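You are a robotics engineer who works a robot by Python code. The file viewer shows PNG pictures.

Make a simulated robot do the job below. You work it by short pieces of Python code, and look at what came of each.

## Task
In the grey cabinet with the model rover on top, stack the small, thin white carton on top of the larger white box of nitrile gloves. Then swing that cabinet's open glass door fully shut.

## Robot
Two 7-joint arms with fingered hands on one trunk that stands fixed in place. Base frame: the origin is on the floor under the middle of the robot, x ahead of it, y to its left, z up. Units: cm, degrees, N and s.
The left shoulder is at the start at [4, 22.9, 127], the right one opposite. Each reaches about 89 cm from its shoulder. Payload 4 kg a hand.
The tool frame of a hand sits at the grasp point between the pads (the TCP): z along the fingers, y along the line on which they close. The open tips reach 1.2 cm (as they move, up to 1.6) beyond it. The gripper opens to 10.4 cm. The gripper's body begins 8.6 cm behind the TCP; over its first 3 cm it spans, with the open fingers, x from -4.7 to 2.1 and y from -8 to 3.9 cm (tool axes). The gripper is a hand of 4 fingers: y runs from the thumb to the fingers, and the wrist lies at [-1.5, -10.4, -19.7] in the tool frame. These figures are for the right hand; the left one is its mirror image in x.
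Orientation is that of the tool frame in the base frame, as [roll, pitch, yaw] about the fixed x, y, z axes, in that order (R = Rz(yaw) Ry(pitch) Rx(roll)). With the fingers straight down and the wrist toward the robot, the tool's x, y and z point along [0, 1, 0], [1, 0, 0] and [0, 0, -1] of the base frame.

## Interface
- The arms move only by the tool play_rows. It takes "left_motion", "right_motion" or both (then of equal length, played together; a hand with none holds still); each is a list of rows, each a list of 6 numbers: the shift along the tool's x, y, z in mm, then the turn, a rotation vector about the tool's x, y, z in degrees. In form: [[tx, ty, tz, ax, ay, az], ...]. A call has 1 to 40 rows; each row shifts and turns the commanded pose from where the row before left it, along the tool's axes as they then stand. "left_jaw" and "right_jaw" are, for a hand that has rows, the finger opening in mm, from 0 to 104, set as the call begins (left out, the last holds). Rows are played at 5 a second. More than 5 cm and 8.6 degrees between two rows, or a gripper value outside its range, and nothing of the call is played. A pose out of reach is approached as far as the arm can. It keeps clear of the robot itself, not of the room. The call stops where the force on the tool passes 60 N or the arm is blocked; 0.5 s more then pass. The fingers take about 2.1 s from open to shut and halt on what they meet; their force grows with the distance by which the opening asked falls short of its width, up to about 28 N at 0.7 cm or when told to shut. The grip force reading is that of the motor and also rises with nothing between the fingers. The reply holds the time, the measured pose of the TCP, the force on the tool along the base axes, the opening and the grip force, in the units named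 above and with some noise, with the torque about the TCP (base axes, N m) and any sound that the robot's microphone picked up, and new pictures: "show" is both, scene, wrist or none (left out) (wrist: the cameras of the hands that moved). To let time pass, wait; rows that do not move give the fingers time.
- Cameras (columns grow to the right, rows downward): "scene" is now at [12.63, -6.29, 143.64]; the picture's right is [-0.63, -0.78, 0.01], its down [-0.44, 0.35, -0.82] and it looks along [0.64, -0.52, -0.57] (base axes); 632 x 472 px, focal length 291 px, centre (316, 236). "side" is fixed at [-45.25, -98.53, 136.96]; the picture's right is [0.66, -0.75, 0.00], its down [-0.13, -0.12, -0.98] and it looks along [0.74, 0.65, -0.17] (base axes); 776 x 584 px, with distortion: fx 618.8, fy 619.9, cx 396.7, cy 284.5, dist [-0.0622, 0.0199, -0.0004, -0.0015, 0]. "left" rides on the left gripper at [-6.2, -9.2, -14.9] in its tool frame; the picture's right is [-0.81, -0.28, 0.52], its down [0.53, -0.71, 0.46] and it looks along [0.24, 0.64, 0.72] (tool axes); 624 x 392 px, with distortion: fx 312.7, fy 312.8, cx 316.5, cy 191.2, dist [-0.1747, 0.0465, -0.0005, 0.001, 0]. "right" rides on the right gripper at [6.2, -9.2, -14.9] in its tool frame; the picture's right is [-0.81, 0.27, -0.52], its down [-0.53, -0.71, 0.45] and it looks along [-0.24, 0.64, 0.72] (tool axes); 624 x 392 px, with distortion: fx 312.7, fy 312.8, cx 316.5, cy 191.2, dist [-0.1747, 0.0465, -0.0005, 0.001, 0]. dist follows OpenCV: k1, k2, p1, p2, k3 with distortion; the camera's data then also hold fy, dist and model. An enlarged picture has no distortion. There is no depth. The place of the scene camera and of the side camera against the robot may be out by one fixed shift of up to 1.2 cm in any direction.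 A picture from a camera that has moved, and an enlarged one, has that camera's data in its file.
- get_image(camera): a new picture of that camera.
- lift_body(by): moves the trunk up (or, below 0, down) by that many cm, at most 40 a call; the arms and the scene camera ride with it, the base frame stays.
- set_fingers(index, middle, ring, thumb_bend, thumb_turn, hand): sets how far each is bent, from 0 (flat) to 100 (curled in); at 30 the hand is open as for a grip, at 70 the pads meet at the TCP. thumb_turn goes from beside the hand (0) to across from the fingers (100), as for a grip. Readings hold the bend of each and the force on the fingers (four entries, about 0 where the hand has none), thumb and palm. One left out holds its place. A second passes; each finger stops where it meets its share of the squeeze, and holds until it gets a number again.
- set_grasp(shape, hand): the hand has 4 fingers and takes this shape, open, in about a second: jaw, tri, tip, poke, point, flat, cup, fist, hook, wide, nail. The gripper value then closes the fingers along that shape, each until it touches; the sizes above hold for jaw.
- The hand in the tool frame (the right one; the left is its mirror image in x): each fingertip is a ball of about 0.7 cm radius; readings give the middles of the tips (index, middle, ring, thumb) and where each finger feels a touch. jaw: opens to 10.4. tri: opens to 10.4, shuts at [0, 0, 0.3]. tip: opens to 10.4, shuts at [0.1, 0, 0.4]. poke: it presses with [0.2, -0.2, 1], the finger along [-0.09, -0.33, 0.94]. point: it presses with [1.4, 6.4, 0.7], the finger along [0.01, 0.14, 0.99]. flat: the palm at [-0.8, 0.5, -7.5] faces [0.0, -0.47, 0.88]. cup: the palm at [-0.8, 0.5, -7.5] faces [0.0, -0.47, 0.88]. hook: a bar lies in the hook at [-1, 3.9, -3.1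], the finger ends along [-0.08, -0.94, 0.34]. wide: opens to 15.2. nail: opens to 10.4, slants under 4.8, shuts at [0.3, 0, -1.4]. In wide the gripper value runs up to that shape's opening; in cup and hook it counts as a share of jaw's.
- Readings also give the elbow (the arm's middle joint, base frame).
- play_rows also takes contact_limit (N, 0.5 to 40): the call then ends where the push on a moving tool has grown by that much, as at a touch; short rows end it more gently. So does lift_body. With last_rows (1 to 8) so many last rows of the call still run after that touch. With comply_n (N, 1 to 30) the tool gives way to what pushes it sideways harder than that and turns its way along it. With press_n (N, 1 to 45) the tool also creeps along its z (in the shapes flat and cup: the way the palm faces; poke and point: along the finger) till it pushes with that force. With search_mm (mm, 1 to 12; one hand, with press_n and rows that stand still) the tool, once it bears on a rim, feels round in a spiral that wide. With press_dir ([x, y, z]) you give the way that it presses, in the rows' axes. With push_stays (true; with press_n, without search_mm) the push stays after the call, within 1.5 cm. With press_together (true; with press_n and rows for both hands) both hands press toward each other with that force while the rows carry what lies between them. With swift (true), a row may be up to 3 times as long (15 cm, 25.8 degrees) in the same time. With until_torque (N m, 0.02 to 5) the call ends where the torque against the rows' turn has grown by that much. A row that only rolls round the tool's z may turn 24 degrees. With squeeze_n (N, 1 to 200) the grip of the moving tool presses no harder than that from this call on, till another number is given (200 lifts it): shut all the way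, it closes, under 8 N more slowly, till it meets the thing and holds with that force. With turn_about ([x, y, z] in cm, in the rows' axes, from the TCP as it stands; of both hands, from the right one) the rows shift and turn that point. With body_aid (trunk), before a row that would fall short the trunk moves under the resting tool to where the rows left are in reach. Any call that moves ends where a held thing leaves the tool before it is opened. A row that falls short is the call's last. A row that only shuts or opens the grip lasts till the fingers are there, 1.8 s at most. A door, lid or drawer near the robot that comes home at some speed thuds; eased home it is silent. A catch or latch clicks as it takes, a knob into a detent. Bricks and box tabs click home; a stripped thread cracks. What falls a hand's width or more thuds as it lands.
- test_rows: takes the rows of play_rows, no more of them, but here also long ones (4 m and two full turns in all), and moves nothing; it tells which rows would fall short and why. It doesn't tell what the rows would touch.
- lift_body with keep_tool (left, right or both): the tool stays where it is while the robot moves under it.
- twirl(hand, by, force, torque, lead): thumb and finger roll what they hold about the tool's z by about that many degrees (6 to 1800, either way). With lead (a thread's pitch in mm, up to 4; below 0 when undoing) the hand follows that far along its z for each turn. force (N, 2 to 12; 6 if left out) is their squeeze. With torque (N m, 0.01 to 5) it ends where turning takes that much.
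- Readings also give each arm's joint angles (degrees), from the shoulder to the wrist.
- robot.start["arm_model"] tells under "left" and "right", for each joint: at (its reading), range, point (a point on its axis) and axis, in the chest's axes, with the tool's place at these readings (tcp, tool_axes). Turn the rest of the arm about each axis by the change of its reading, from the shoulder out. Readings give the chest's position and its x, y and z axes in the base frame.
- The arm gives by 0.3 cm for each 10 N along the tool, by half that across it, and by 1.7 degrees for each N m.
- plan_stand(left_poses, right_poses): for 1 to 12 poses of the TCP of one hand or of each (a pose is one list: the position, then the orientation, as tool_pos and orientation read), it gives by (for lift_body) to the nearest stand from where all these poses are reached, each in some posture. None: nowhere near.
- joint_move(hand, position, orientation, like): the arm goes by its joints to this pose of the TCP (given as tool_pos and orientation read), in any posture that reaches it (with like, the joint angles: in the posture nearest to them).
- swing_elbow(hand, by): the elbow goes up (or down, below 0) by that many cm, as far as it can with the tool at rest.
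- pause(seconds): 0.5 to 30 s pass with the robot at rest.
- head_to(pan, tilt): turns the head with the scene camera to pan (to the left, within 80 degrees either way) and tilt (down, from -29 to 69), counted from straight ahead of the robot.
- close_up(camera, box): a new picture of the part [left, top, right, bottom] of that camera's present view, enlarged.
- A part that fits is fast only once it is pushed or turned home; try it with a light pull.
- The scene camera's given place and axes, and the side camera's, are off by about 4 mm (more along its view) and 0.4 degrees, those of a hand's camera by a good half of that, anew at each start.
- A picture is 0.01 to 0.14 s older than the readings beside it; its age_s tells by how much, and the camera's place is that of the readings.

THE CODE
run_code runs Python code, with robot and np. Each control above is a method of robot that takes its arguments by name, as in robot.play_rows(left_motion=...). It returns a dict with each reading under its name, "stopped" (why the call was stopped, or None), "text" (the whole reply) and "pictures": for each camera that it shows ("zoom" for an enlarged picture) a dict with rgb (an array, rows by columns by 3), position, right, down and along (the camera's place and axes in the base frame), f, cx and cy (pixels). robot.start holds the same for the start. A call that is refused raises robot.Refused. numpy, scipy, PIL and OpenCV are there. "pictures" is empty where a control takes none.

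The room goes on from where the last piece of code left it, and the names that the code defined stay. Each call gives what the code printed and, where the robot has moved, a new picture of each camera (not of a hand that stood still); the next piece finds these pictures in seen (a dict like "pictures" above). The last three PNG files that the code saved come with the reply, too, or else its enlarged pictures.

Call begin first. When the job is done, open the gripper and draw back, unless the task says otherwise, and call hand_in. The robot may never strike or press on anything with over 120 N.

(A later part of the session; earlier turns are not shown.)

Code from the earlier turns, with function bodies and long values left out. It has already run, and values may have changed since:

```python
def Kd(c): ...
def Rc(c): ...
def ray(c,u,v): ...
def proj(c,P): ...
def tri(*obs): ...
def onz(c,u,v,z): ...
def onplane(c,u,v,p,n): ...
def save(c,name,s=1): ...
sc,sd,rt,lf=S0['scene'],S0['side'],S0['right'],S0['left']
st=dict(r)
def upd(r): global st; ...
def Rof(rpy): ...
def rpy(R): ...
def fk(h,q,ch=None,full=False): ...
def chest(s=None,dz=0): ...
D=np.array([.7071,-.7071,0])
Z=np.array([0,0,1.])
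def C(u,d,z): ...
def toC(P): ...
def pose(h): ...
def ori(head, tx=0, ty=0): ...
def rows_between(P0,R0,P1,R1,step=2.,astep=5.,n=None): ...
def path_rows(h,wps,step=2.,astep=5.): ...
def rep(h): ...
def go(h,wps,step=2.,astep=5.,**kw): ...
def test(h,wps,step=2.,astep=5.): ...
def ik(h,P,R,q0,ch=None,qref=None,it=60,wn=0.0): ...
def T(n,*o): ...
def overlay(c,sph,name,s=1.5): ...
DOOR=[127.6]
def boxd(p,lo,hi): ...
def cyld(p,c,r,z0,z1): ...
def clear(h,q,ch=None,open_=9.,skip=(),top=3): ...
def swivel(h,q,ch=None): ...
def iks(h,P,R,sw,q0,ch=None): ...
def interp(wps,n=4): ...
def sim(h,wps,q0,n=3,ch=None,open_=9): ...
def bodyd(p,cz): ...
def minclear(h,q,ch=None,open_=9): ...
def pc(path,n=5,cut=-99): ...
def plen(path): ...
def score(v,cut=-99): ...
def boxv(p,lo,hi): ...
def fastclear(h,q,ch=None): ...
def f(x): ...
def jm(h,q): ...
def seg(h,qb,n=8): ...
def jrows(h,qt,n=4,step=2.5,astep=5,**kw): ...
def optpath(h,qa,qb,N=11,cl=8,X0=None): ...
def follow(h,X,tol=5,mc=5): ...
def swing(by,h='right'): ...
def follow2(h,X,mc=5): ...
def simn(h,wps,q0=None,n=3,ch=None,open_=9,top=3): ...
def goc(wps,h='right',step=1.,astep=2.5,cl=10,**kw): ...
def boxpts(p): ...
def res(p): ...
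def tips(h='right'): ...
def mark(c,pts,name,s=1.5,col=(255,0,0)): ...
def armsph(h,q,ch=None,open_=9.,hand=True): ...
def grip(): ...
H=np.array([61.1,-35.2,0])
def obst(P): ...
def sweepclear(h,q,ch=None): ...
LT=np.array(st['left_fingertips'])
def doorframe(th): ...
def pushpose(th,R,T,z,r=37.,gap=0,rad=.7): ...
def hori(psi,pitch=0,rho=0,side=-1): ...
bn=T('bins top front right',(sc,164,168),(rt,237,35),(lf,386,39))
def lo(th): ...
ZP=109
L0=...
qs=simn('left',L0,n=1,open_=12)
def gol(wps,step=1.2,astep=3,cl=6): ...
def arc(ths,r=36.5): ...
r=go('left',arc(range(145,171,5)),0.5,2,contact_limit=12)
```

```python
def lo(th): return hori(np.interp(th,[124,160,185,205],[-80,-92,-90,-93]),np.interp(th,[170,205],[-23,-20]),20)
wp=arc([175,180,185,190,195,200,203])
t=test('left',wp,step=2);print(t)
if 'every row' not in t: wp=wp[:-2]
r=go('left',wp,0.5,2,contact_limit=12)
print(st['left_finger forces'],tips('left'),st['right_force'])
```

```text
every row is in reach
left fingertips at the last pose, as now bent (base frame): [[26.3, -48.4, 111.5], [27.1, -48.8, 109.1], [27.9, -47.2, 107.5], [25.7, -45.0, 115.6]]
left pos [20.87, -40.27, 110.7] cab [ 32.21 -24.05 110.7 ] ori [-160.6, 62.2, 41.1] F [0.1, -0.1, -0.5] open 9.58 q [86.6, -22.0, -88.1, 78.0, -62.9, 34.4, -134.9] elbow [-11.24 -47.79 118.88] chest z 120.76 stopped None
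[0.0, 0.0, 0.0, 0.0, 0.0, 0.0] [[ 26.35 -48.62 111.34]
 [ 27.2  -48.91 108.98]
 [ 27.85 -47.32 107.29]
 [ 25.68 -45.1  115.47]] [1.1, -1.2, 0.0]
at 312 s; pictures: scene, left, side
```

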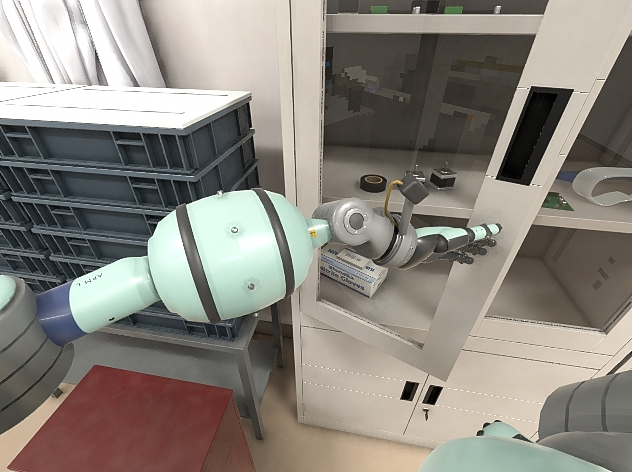

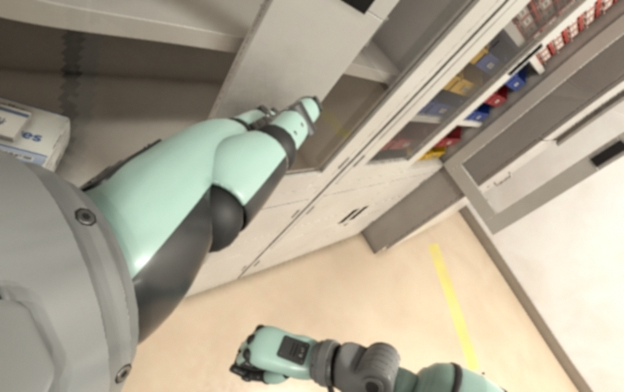

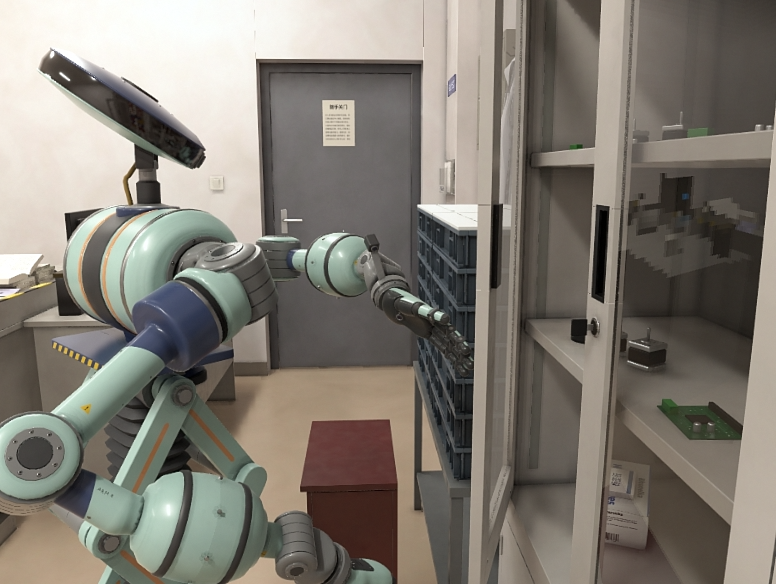

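```python
r=go('left',arc([195,185,175,165,155]),1.5,3,contact_limit=10)
r=go('left',[(np.array([32,14,115.]),hori(-65,-25,30))],1.5,3)
sn=robot.get_image(camera='scene')['pictures']['scene']
DOOR[0]=204
def bottomline(c,name):
    pts=[]
    for th in (200,204,208,225):
        e,n=doorframe(th);pts+=[H+e*40.2+Z*71.4,H+e*40.2+Z*121]
    mark(c,pts,name)
bottomline(sn,'a.png')
FK_=np.array([[0.6,3.3,-2.],[-1.1,3.3,-2.],[-2.8,3.3,-2.]])
def rp(th,gap=0,hd=None,r=35.5):
    hd=np.interp(th,[200,225],[-50,-45]) if hd is None else hd
    R=ori(hd,18);return (pushpose(th,R,FK_,85,r=r,gap=gap,rad=.8),R)
R0=[(np.array([18,-43,77.]),ori(-25,10)),rp(204,3.5,-45)]
qs=simn('right',R0,open_=0,n=2)
for q in qs: print(fk('right',q,None,True)[2][[3,5]].ravel())
DOOR[0]=225
q2=simn('right',[rp(204),rp(214),rp(225)],qs[-1],open_=0,n=1)
for q in q2: print(fk('right',q,None,True)[2][[3,5]].ravel())
DOOR[0]=204
print(test('right',R0+[rp(204),rp(214),rp(225)]))
```

```text
left pos [22.37, -10.7, 111.1] cab [ 10.24 -43.9  111.1 ] ori [-157.1, 60.1, 46.8] F [0.2, -0.1, 0.4] open 9.58 q [89.7, 28.7, -88.4, 128.9, -63.1, 34.4, -129.2] elbow [-32.53 -68.09 120.64] chest z 120.54 stopped None
left pos [31.8, 13.89, 115.02] cab [-13.82 -54.62 115.02] ori [-165.3, 51.6, 61.0] F [0.2, 0.5, 0.3] open 9.58 q [86.3, 77.1, -71.9, 131.9, -46.5, 57.2, -150.1] elbow [-31.25 -96.63 120.99] chest z 120.87 stopped None
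[ 38.6 -26.7  74.5] sw 79 [-59.  -3.  40. 130.  50. -37. -25.] 0.0 [('fing-door', 8.0), ('palm-door', 9.0), ('tip-door', 10.8)]
[ 36.2 -24.1  77. ] sw 61 [-51. -10.  42. 136.  38. -43. -16.] 0.0 [('fing-door', 5.6), ('palm-door', 6.7), ('tip-door', 8.1)]
[ 32.9 -21.4  79.5] sw 32 [-39. -19.  43. 141.  21. -49.  -9.] 0.0 [('fing-door', 4.2), ('palm-door', 5.3), ('tip-door', 6.2)]
[ 29.7 -18.7  82.1] sw 8 [-32. -21.  35. 142.  -2. -51.   7.] 1.74 [('fing-door', 3.6), ('palm-door', 4.8), ('tip-door', 5.5)]
[-23.04 -22.79 101.41   1.82 -40.5   92.85]
[-19.82 -19.    97.68   4.93 -38.56  94.6 ]
[-13.87 -13.6   93.78   9.18 -35.23  96.15]
[-10.06 -12.14  91.92  14.07 -32.17  96.56]
[ 30.8 -15.3  82.1] sw 5 [-25. -18.  39. 141.  -5. -56.   9.] 0.0 [('fing-door', 12.7), ('fing-rdoor', 14.0), ('palm-door', 14.1)]
[32.8 -9.3 82.1] sw 14 [-20.  -6.  43. 133.   2. -59.   9.] 0.0 [('fing-door', 6.7), ('fing-rdoor', 7.8), ('palm-door', 8.2)]
[34.6 -2.5 82.1] sw 18 [-14.   5.  46. 122.   8. -60.   8.] 0.0 [('fing-door', -0.0), ('palm-door', 1.3), ('fing-rdoor', 1.7)]
[ -6.57 -14.06  89.69  16.46 -34.35  97.6 ]
[ -4.32 -21.13  87.76  18.87 -40.36  97.6 ]
[ -1.25 -27.99  87.34  22.03 -46.9   97.6 ]
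every row is in reach
right fingertips at the last pose, as now bent (base frame): [[33.3, -55.0, 87.4], [32.1, -56.0, 87.3], [30.7, -56.8, 87.8], [36.7, -56.4, 84.5]]
at 329 s; pictures: scene, left, side, a.png
```

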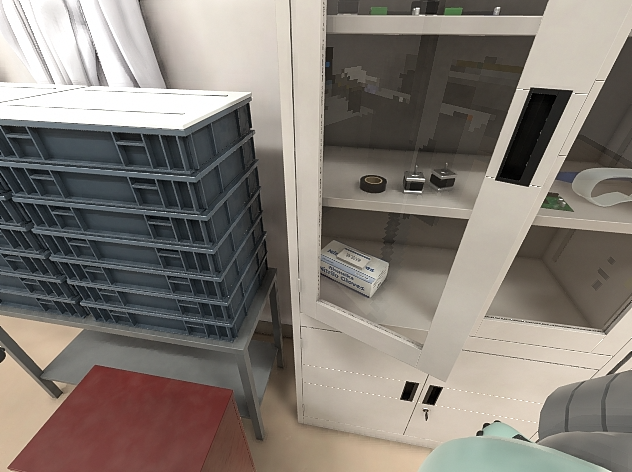

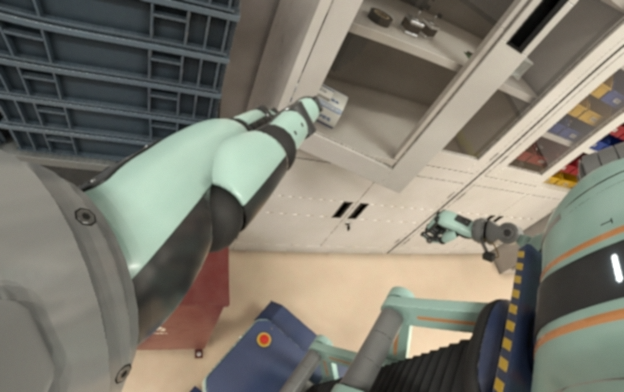

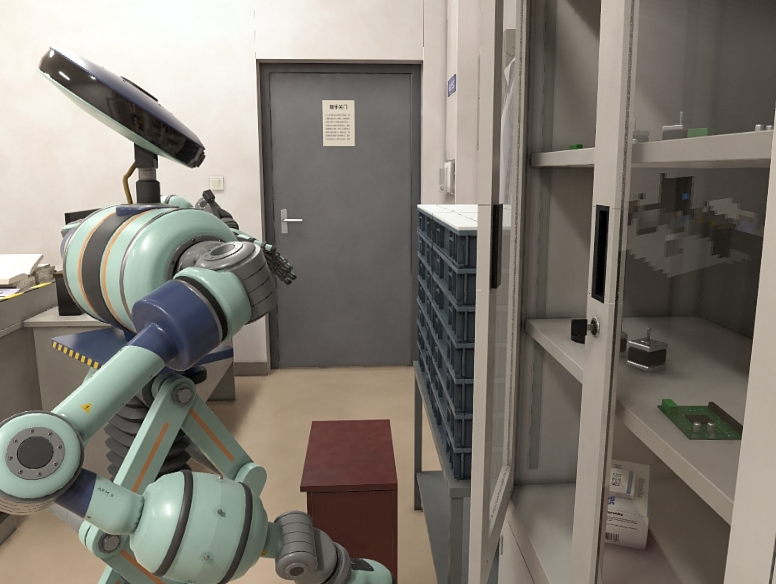

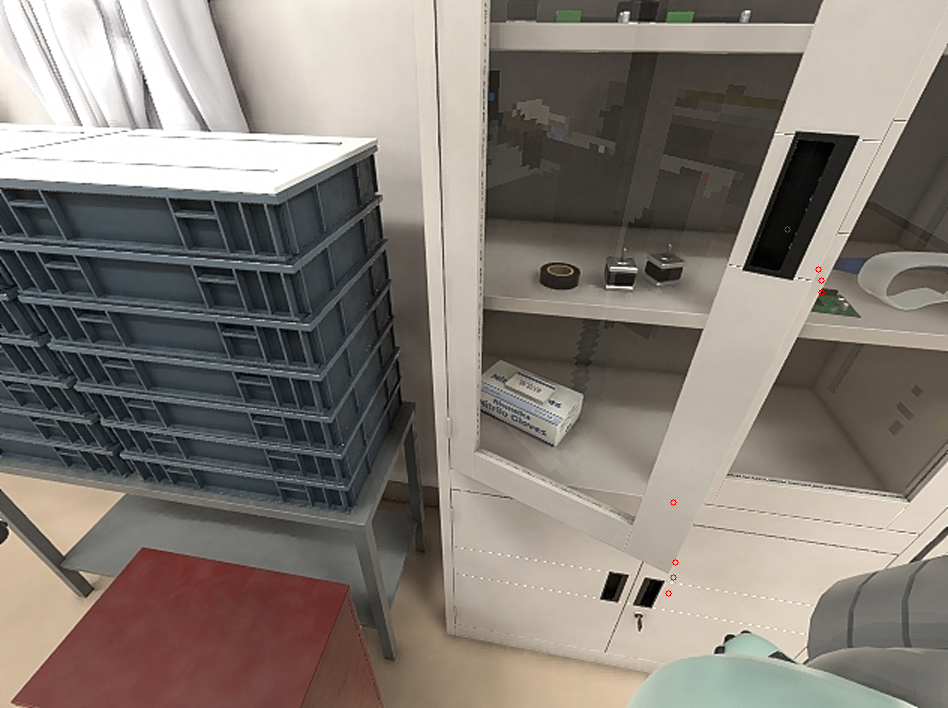

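```python
def rp(th,gap=0,hd=None,r=35.5):
    hd=np.interp(th,[204,225],[-20,-35]) if hd is None else hd
    R=ori(hd,15);return (pushpose(th,R,FK_,81,r=r,gap=gap,rad=.8),R)
print(rp(204.5,3.5)[0])
for wp in [(np.array([16,-43,73.]),ori(-10,6)),(np.array([21,-43,75.]),ori(-14,10)),rp(204.5,3.5)]:
    ok=goc([wp],step=1,astep=2.5,cl=6);print('   elbow',st['right_elbow'])
    if not ok: break
    if st['right_elbow'][1]>-29 and st['right_joint angles'][0]>-60: swing(3)
```

```text
[ 24.94 -42.7   78.21]
right pos [16.11, -42.92, 72.94] cab [ 37.45 -25.54  72.94] ori [173.9, 0.1, 79.6] F [0.1, -0.4, 0.3] open 9.63 q [-60.1, 5.9, 35.3, 126.9, 51.3, -34.0, -24.5] elbow [ 55.8  -64.71 101.66] chest z 120.87 stopped None
   sw 83 [('fing-door', 5.2), ('tip-door', 5.3), ('palm-door', 7.4)]
   elbow [-24.57, -28.2, 101.66]
right pos [20.98, -42.78, 75.15] cab [ 33.91 -22.2   75.15] ori [170.2, 0.1, 76.4] F [-0.5, 0.4, -0.3] open 9.63 q [-52.1, 3.2, 36.3, 130.1, 42.6, -39.3, -17.5] elbow [ 52.59 -63.75  97.73] chest z 120.87 stopped None
   sw 66 [('fing-door', 3.0), ('tip-door', 3.0), ('palm-door', 4.7)]
   elbow [-21.61, -26.61, 97.73]
swing 3 q [-57.5, 11.1, 31.9, 130.5, 35.6, -33.2, -4.1] sw 77 E [-22.69, -31.19, 100.42] [('fing-door', 3.1), ('tip-door', 3.2), ('palm-door', 4.7)] []
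right pos [24.69, -42.8, 78.24] cab [ 31.3  -19.56  78.24] ori [164.9, -0.2, 69.4] F [-0.2, -0.2, -0.1] open 9.63 q [-49.8, 3.5, 33.5, 135.3, 26.9, -38.6, 0.9] elbow [ 52.04 -62.93  96.48] chest z 120.61 stopped None
   sw 59 [('tip-door', 1.4), ('fing-door', 1.6), ('palm-door', 3.9)]
HALT
   elbow [-20.65, -26.8, 96.48]
at 337 s; pictures: scene, right, side
```

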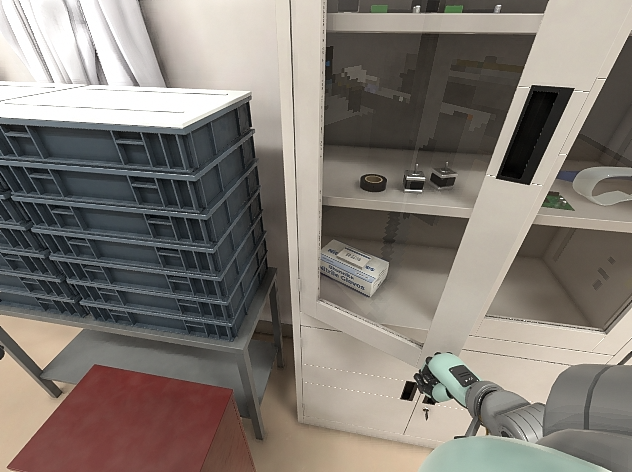

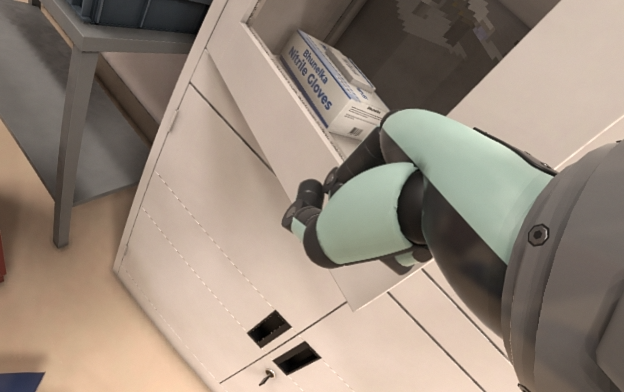

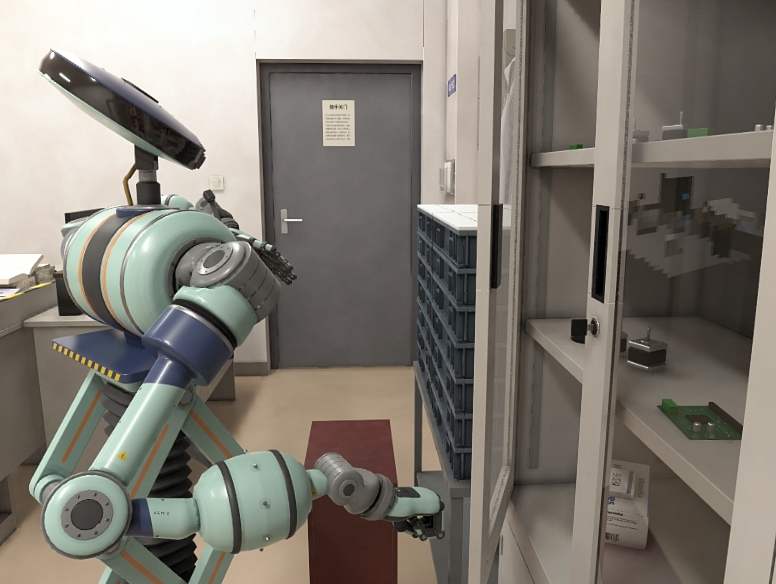

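```python
swing(2)
r=go('right',[rp(th) for th in (205,210,215,220)],0.4,1.5,contact_limit=8)
print(st['right_finger forces'],r.get('right_touch'),st['right_elbow']);print(r['text'][-300:])
```

```text
swing 2 q [-53.5, 9.3, 30.3, 135.3, 20.3, -35.6, 12.1] sw 67 E [-21.39, -29.97, 98.36] [('tip-door', 1.7), ('fing-door', 1.8), ('palm-door', 3.9)] []
right pos [32.02, -53.93, 78.21] cab [33.98 -6.51 78.21] ori [165.2, -0.1, 58.7] F [-0.3, -0.7, -0.2] open 9.63 q [-35.1, 19.1, 36.1, 120.9, 20.0, -46.8, 18.1] elbow [ 52.74 -50.61  93.23] chest z 120.6 stopped None
[0.0, 0.0, 0.1, 0.1, 0.1, 0.0] None [-12.43, -36.01, 93.23]
, -46.8, 18.1]
right_elbow: [-12.43, -36.01, 93.23]
right joints allow a turn about the tool's z of: [70.0, -40.0]
trunk travel left (down, up): [-41.2, 9.5]
chest position: [1.56, 0.05, 120.6]
chest axes: [[0.9999, 0.0, -0.0132], [0.0, 1.0, 0.0], [0.0132, 0.0, 0.9999]]
head pan, tilt: [-35.0, 34.0]
at 346 s; pictures: scene, right, side
```

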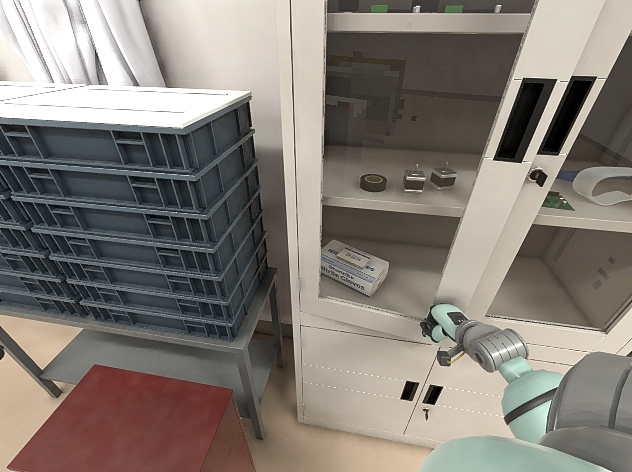

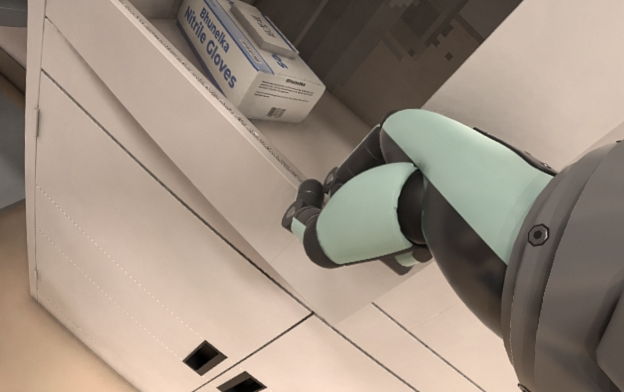

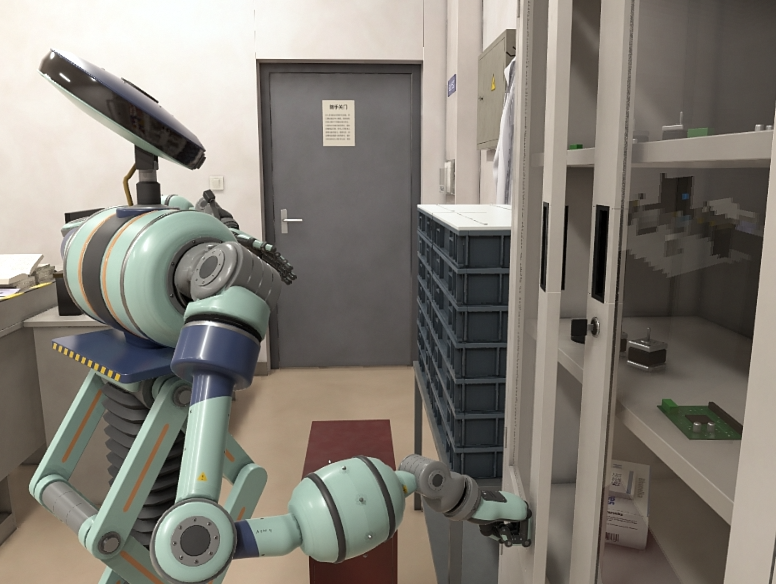

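```python
def extra(r): return [l for l in r['text'].split('\n') if not (l.startswith('left_') or l.startswith('right_') or l.startswith('chest') or l.startswith('head') or l.startswith('trunk'))]
r=go('right',[rp(th) for th in (224,229)],0.2,1.5,contact_limit=8)
print(st['right_finger forces'],r.get('right_touch'),extra(r))
a=robot.close_up(camera='side',box=[520,170,680,360])
a=robot.close_up(camera='scene',box=[400,40,630,360])
```

```text
right pos [35.42, -57.55, 78.12] cab [34.14 -1.54 78.12] ori [164.6, 0.3, 55.3] F [-4.2, 5.6, 0.3] open 9.63 q [-27.7, 22.8, 35.4, 113.7, 17.9, -48.5, 19.9] elbow [ 51.27 -46.05  91.88] chest z 120.55 stopped stopped in row 29 (right hand): the force on the tool changed by as much as was asked; the commanded pose now lies on the row's line, as far along as the tool got
[0.1, 6.5, 0.0, 0.1, 0.0, 0.1] [None, [-1.18, 2.91, -2.91], None, None] ['time_s: 352.0', "right joints allow a turn about the tool's z of: [250.0, -40.0]", 'heard: click', "stopped in row 29 (right hand): the force on the tool changed by as much as was asked; the commanded pose now lies on the row's line, as far along as the tool got"]
at 352 s; pictures: scene, right, side, 238_zoom.png, 239_zoom.png
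```

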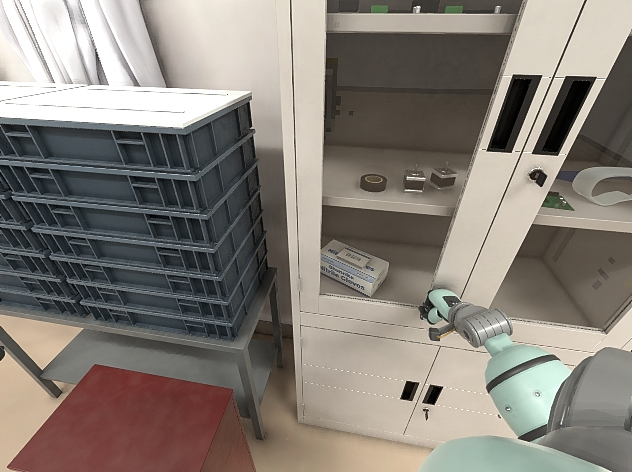

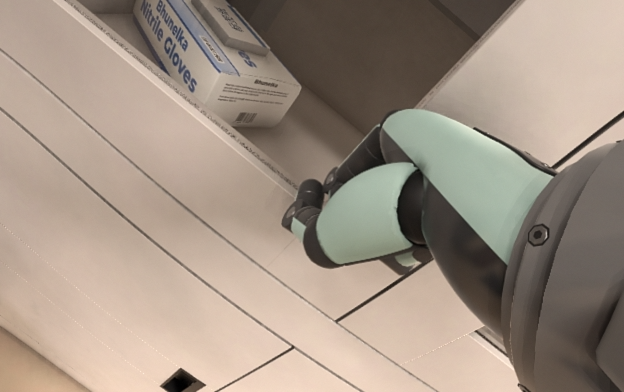

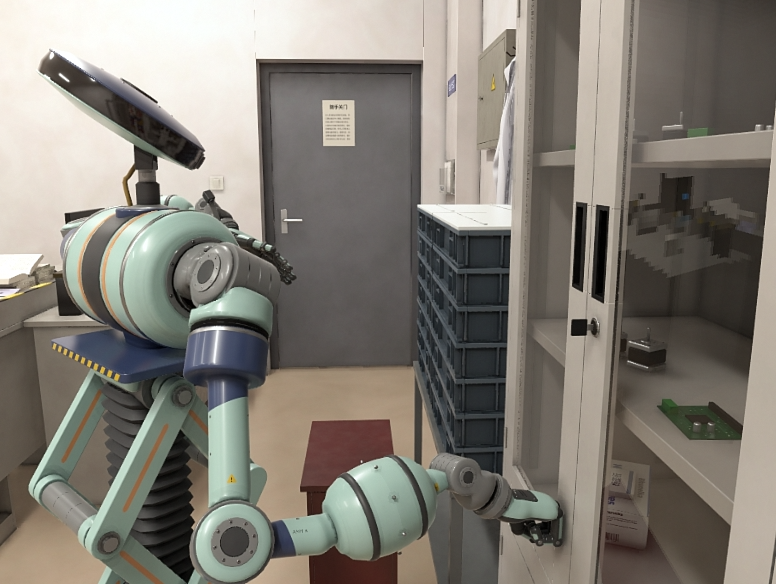

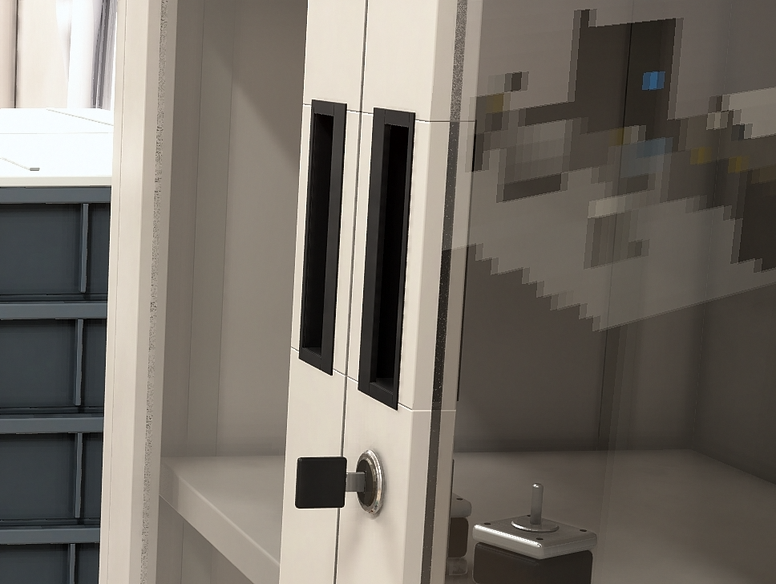

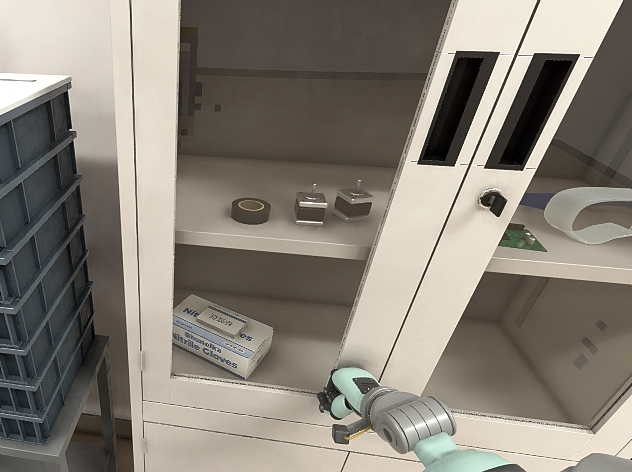

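```python
DOOR[0]=225
P,R=pose('right')
r=go('right',[(P-D*3,R),(np.array([22,-47,76.]),ori(-22,12))],0.8,2.5);print(extra(r),st['right_elbow'])
upd(robot.set_grasp(shape='jaw',hand='right'));upd(robot.set_grasp(shape='jaw',hand='left'))
r=upd(robot.play_rows(right_motion=[[0]*6]*5,left_motion=[[0]*6]*5,right_jaw=104,left_jaw=104))
r=upd(robot.pause(seconds=5));print(extra(r));rep('right');rep('left');print(clear('right',st['right_joint angles']),clear('left',st['left_joint angles']))
a=robot.close_up(camera='side',box=[520,170,680,360])
a=robot.close_up(camera='scene',box=[300,150,480,310])
a=robot.close_up(camera='scene',box=[280,250,560,400])
```

```text
right pos [22.25, -47.17, 76.05] cab [ 36.11 -18.19  76.05] ori [168.4, -0.3, 67.8] F [-0.5, -0.4, -0.2] open 9.63 q [-56.6, 14.7, 34.2, 128.7, 27.7, -32.8, 12.1] elbow [ 57.7  -59.35 100.66] chest z 120.55 stopped None
['time_s: 356.9', "right joints allow a turn about the tool's z of: [30.0, -20.0]"] [-22.12, -33.33, 100.66]
['time_s: 364.9']
right pos [22.28, -47.19, 76.05] cab [ 36.1  -18.16  76.05] ori [168.4, -0.3, 67.8] F [0.1, 0.3, 0.1] open 9.83 q [-56.6, 14.8, 34.2, 128.7, 27.7, -32.9, 12.1] elbow [ 57.6  -59.41 100.46] chest z 120.55 stopped None
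left pos [31.85, 13.85, 115.0] cab [-13.82 -54.55 115.  ] ori [-165.3, 51.6, 60.9] F [0.8, -0.7, 1.2] open 10.2 q [89.9, 77.2, -75.5, 131.8, -45.8, 56.8, -150.5] elbow [-31.22 -96.82 121.21] chest z 120.55 stopped None
[('tip-door', 12.6), ('fing-door', 12.6), ('fing-rdoor', 12.8)] [('fing-lwall', 50.8), ('tip-lwall', 50.9), ('tip-door', 51.5)]
at 365 s; pictures: scene, right, left, side, 246_zoom.png, 247_zoom.png, 248_zoom.png
```

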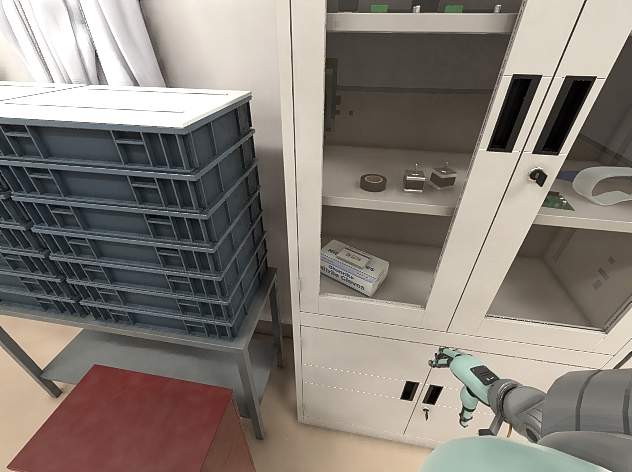

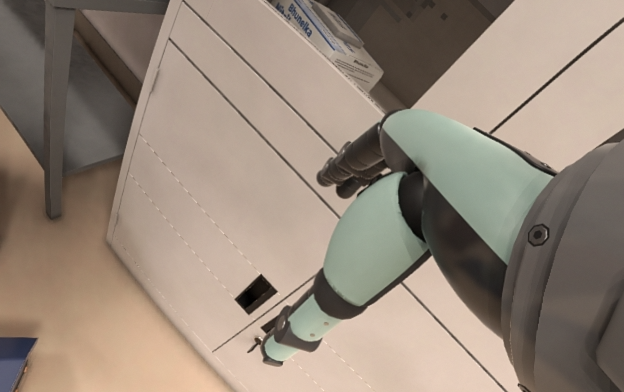

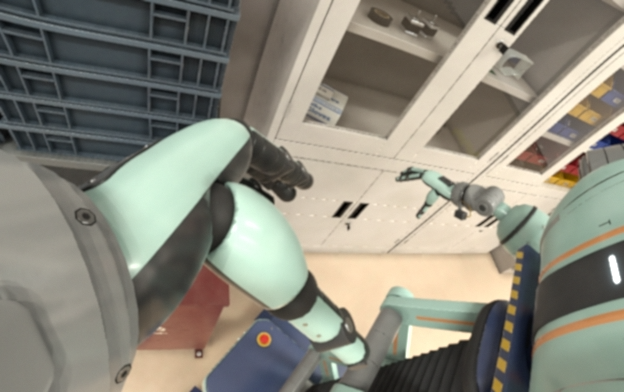

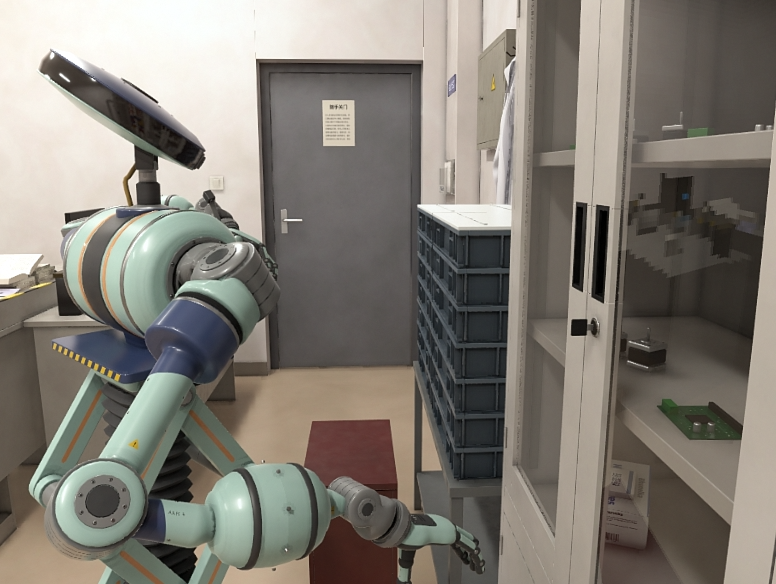

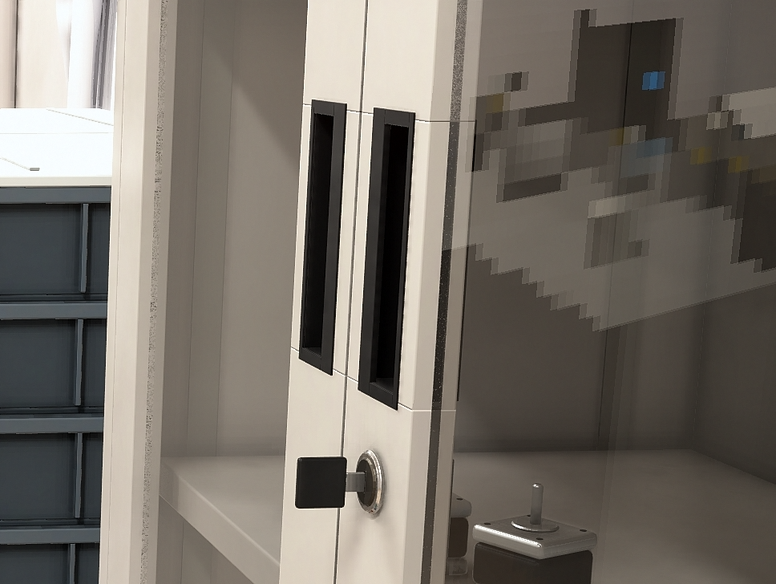

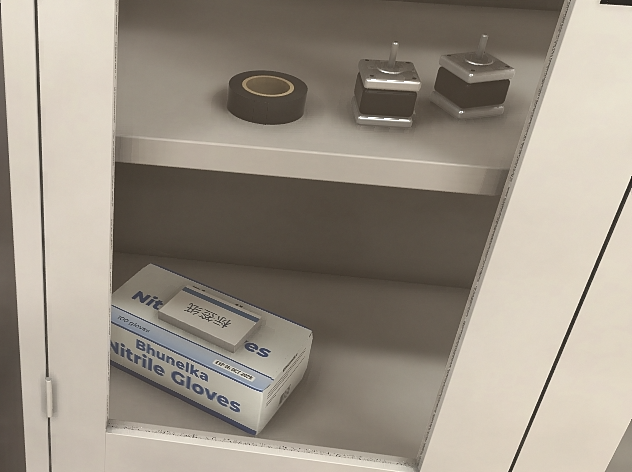

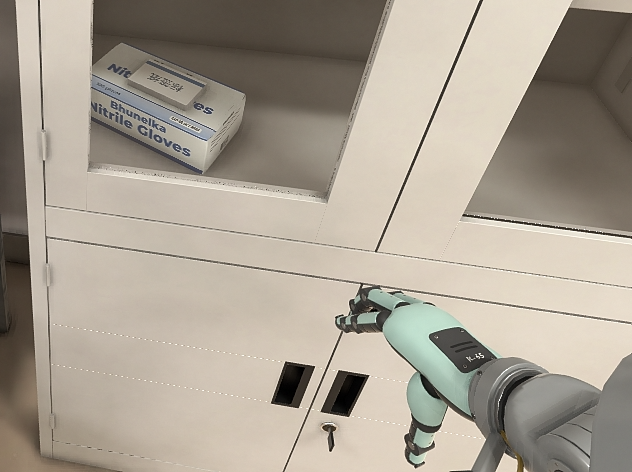

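Request:
hand_in()

```text
Handed in.
```

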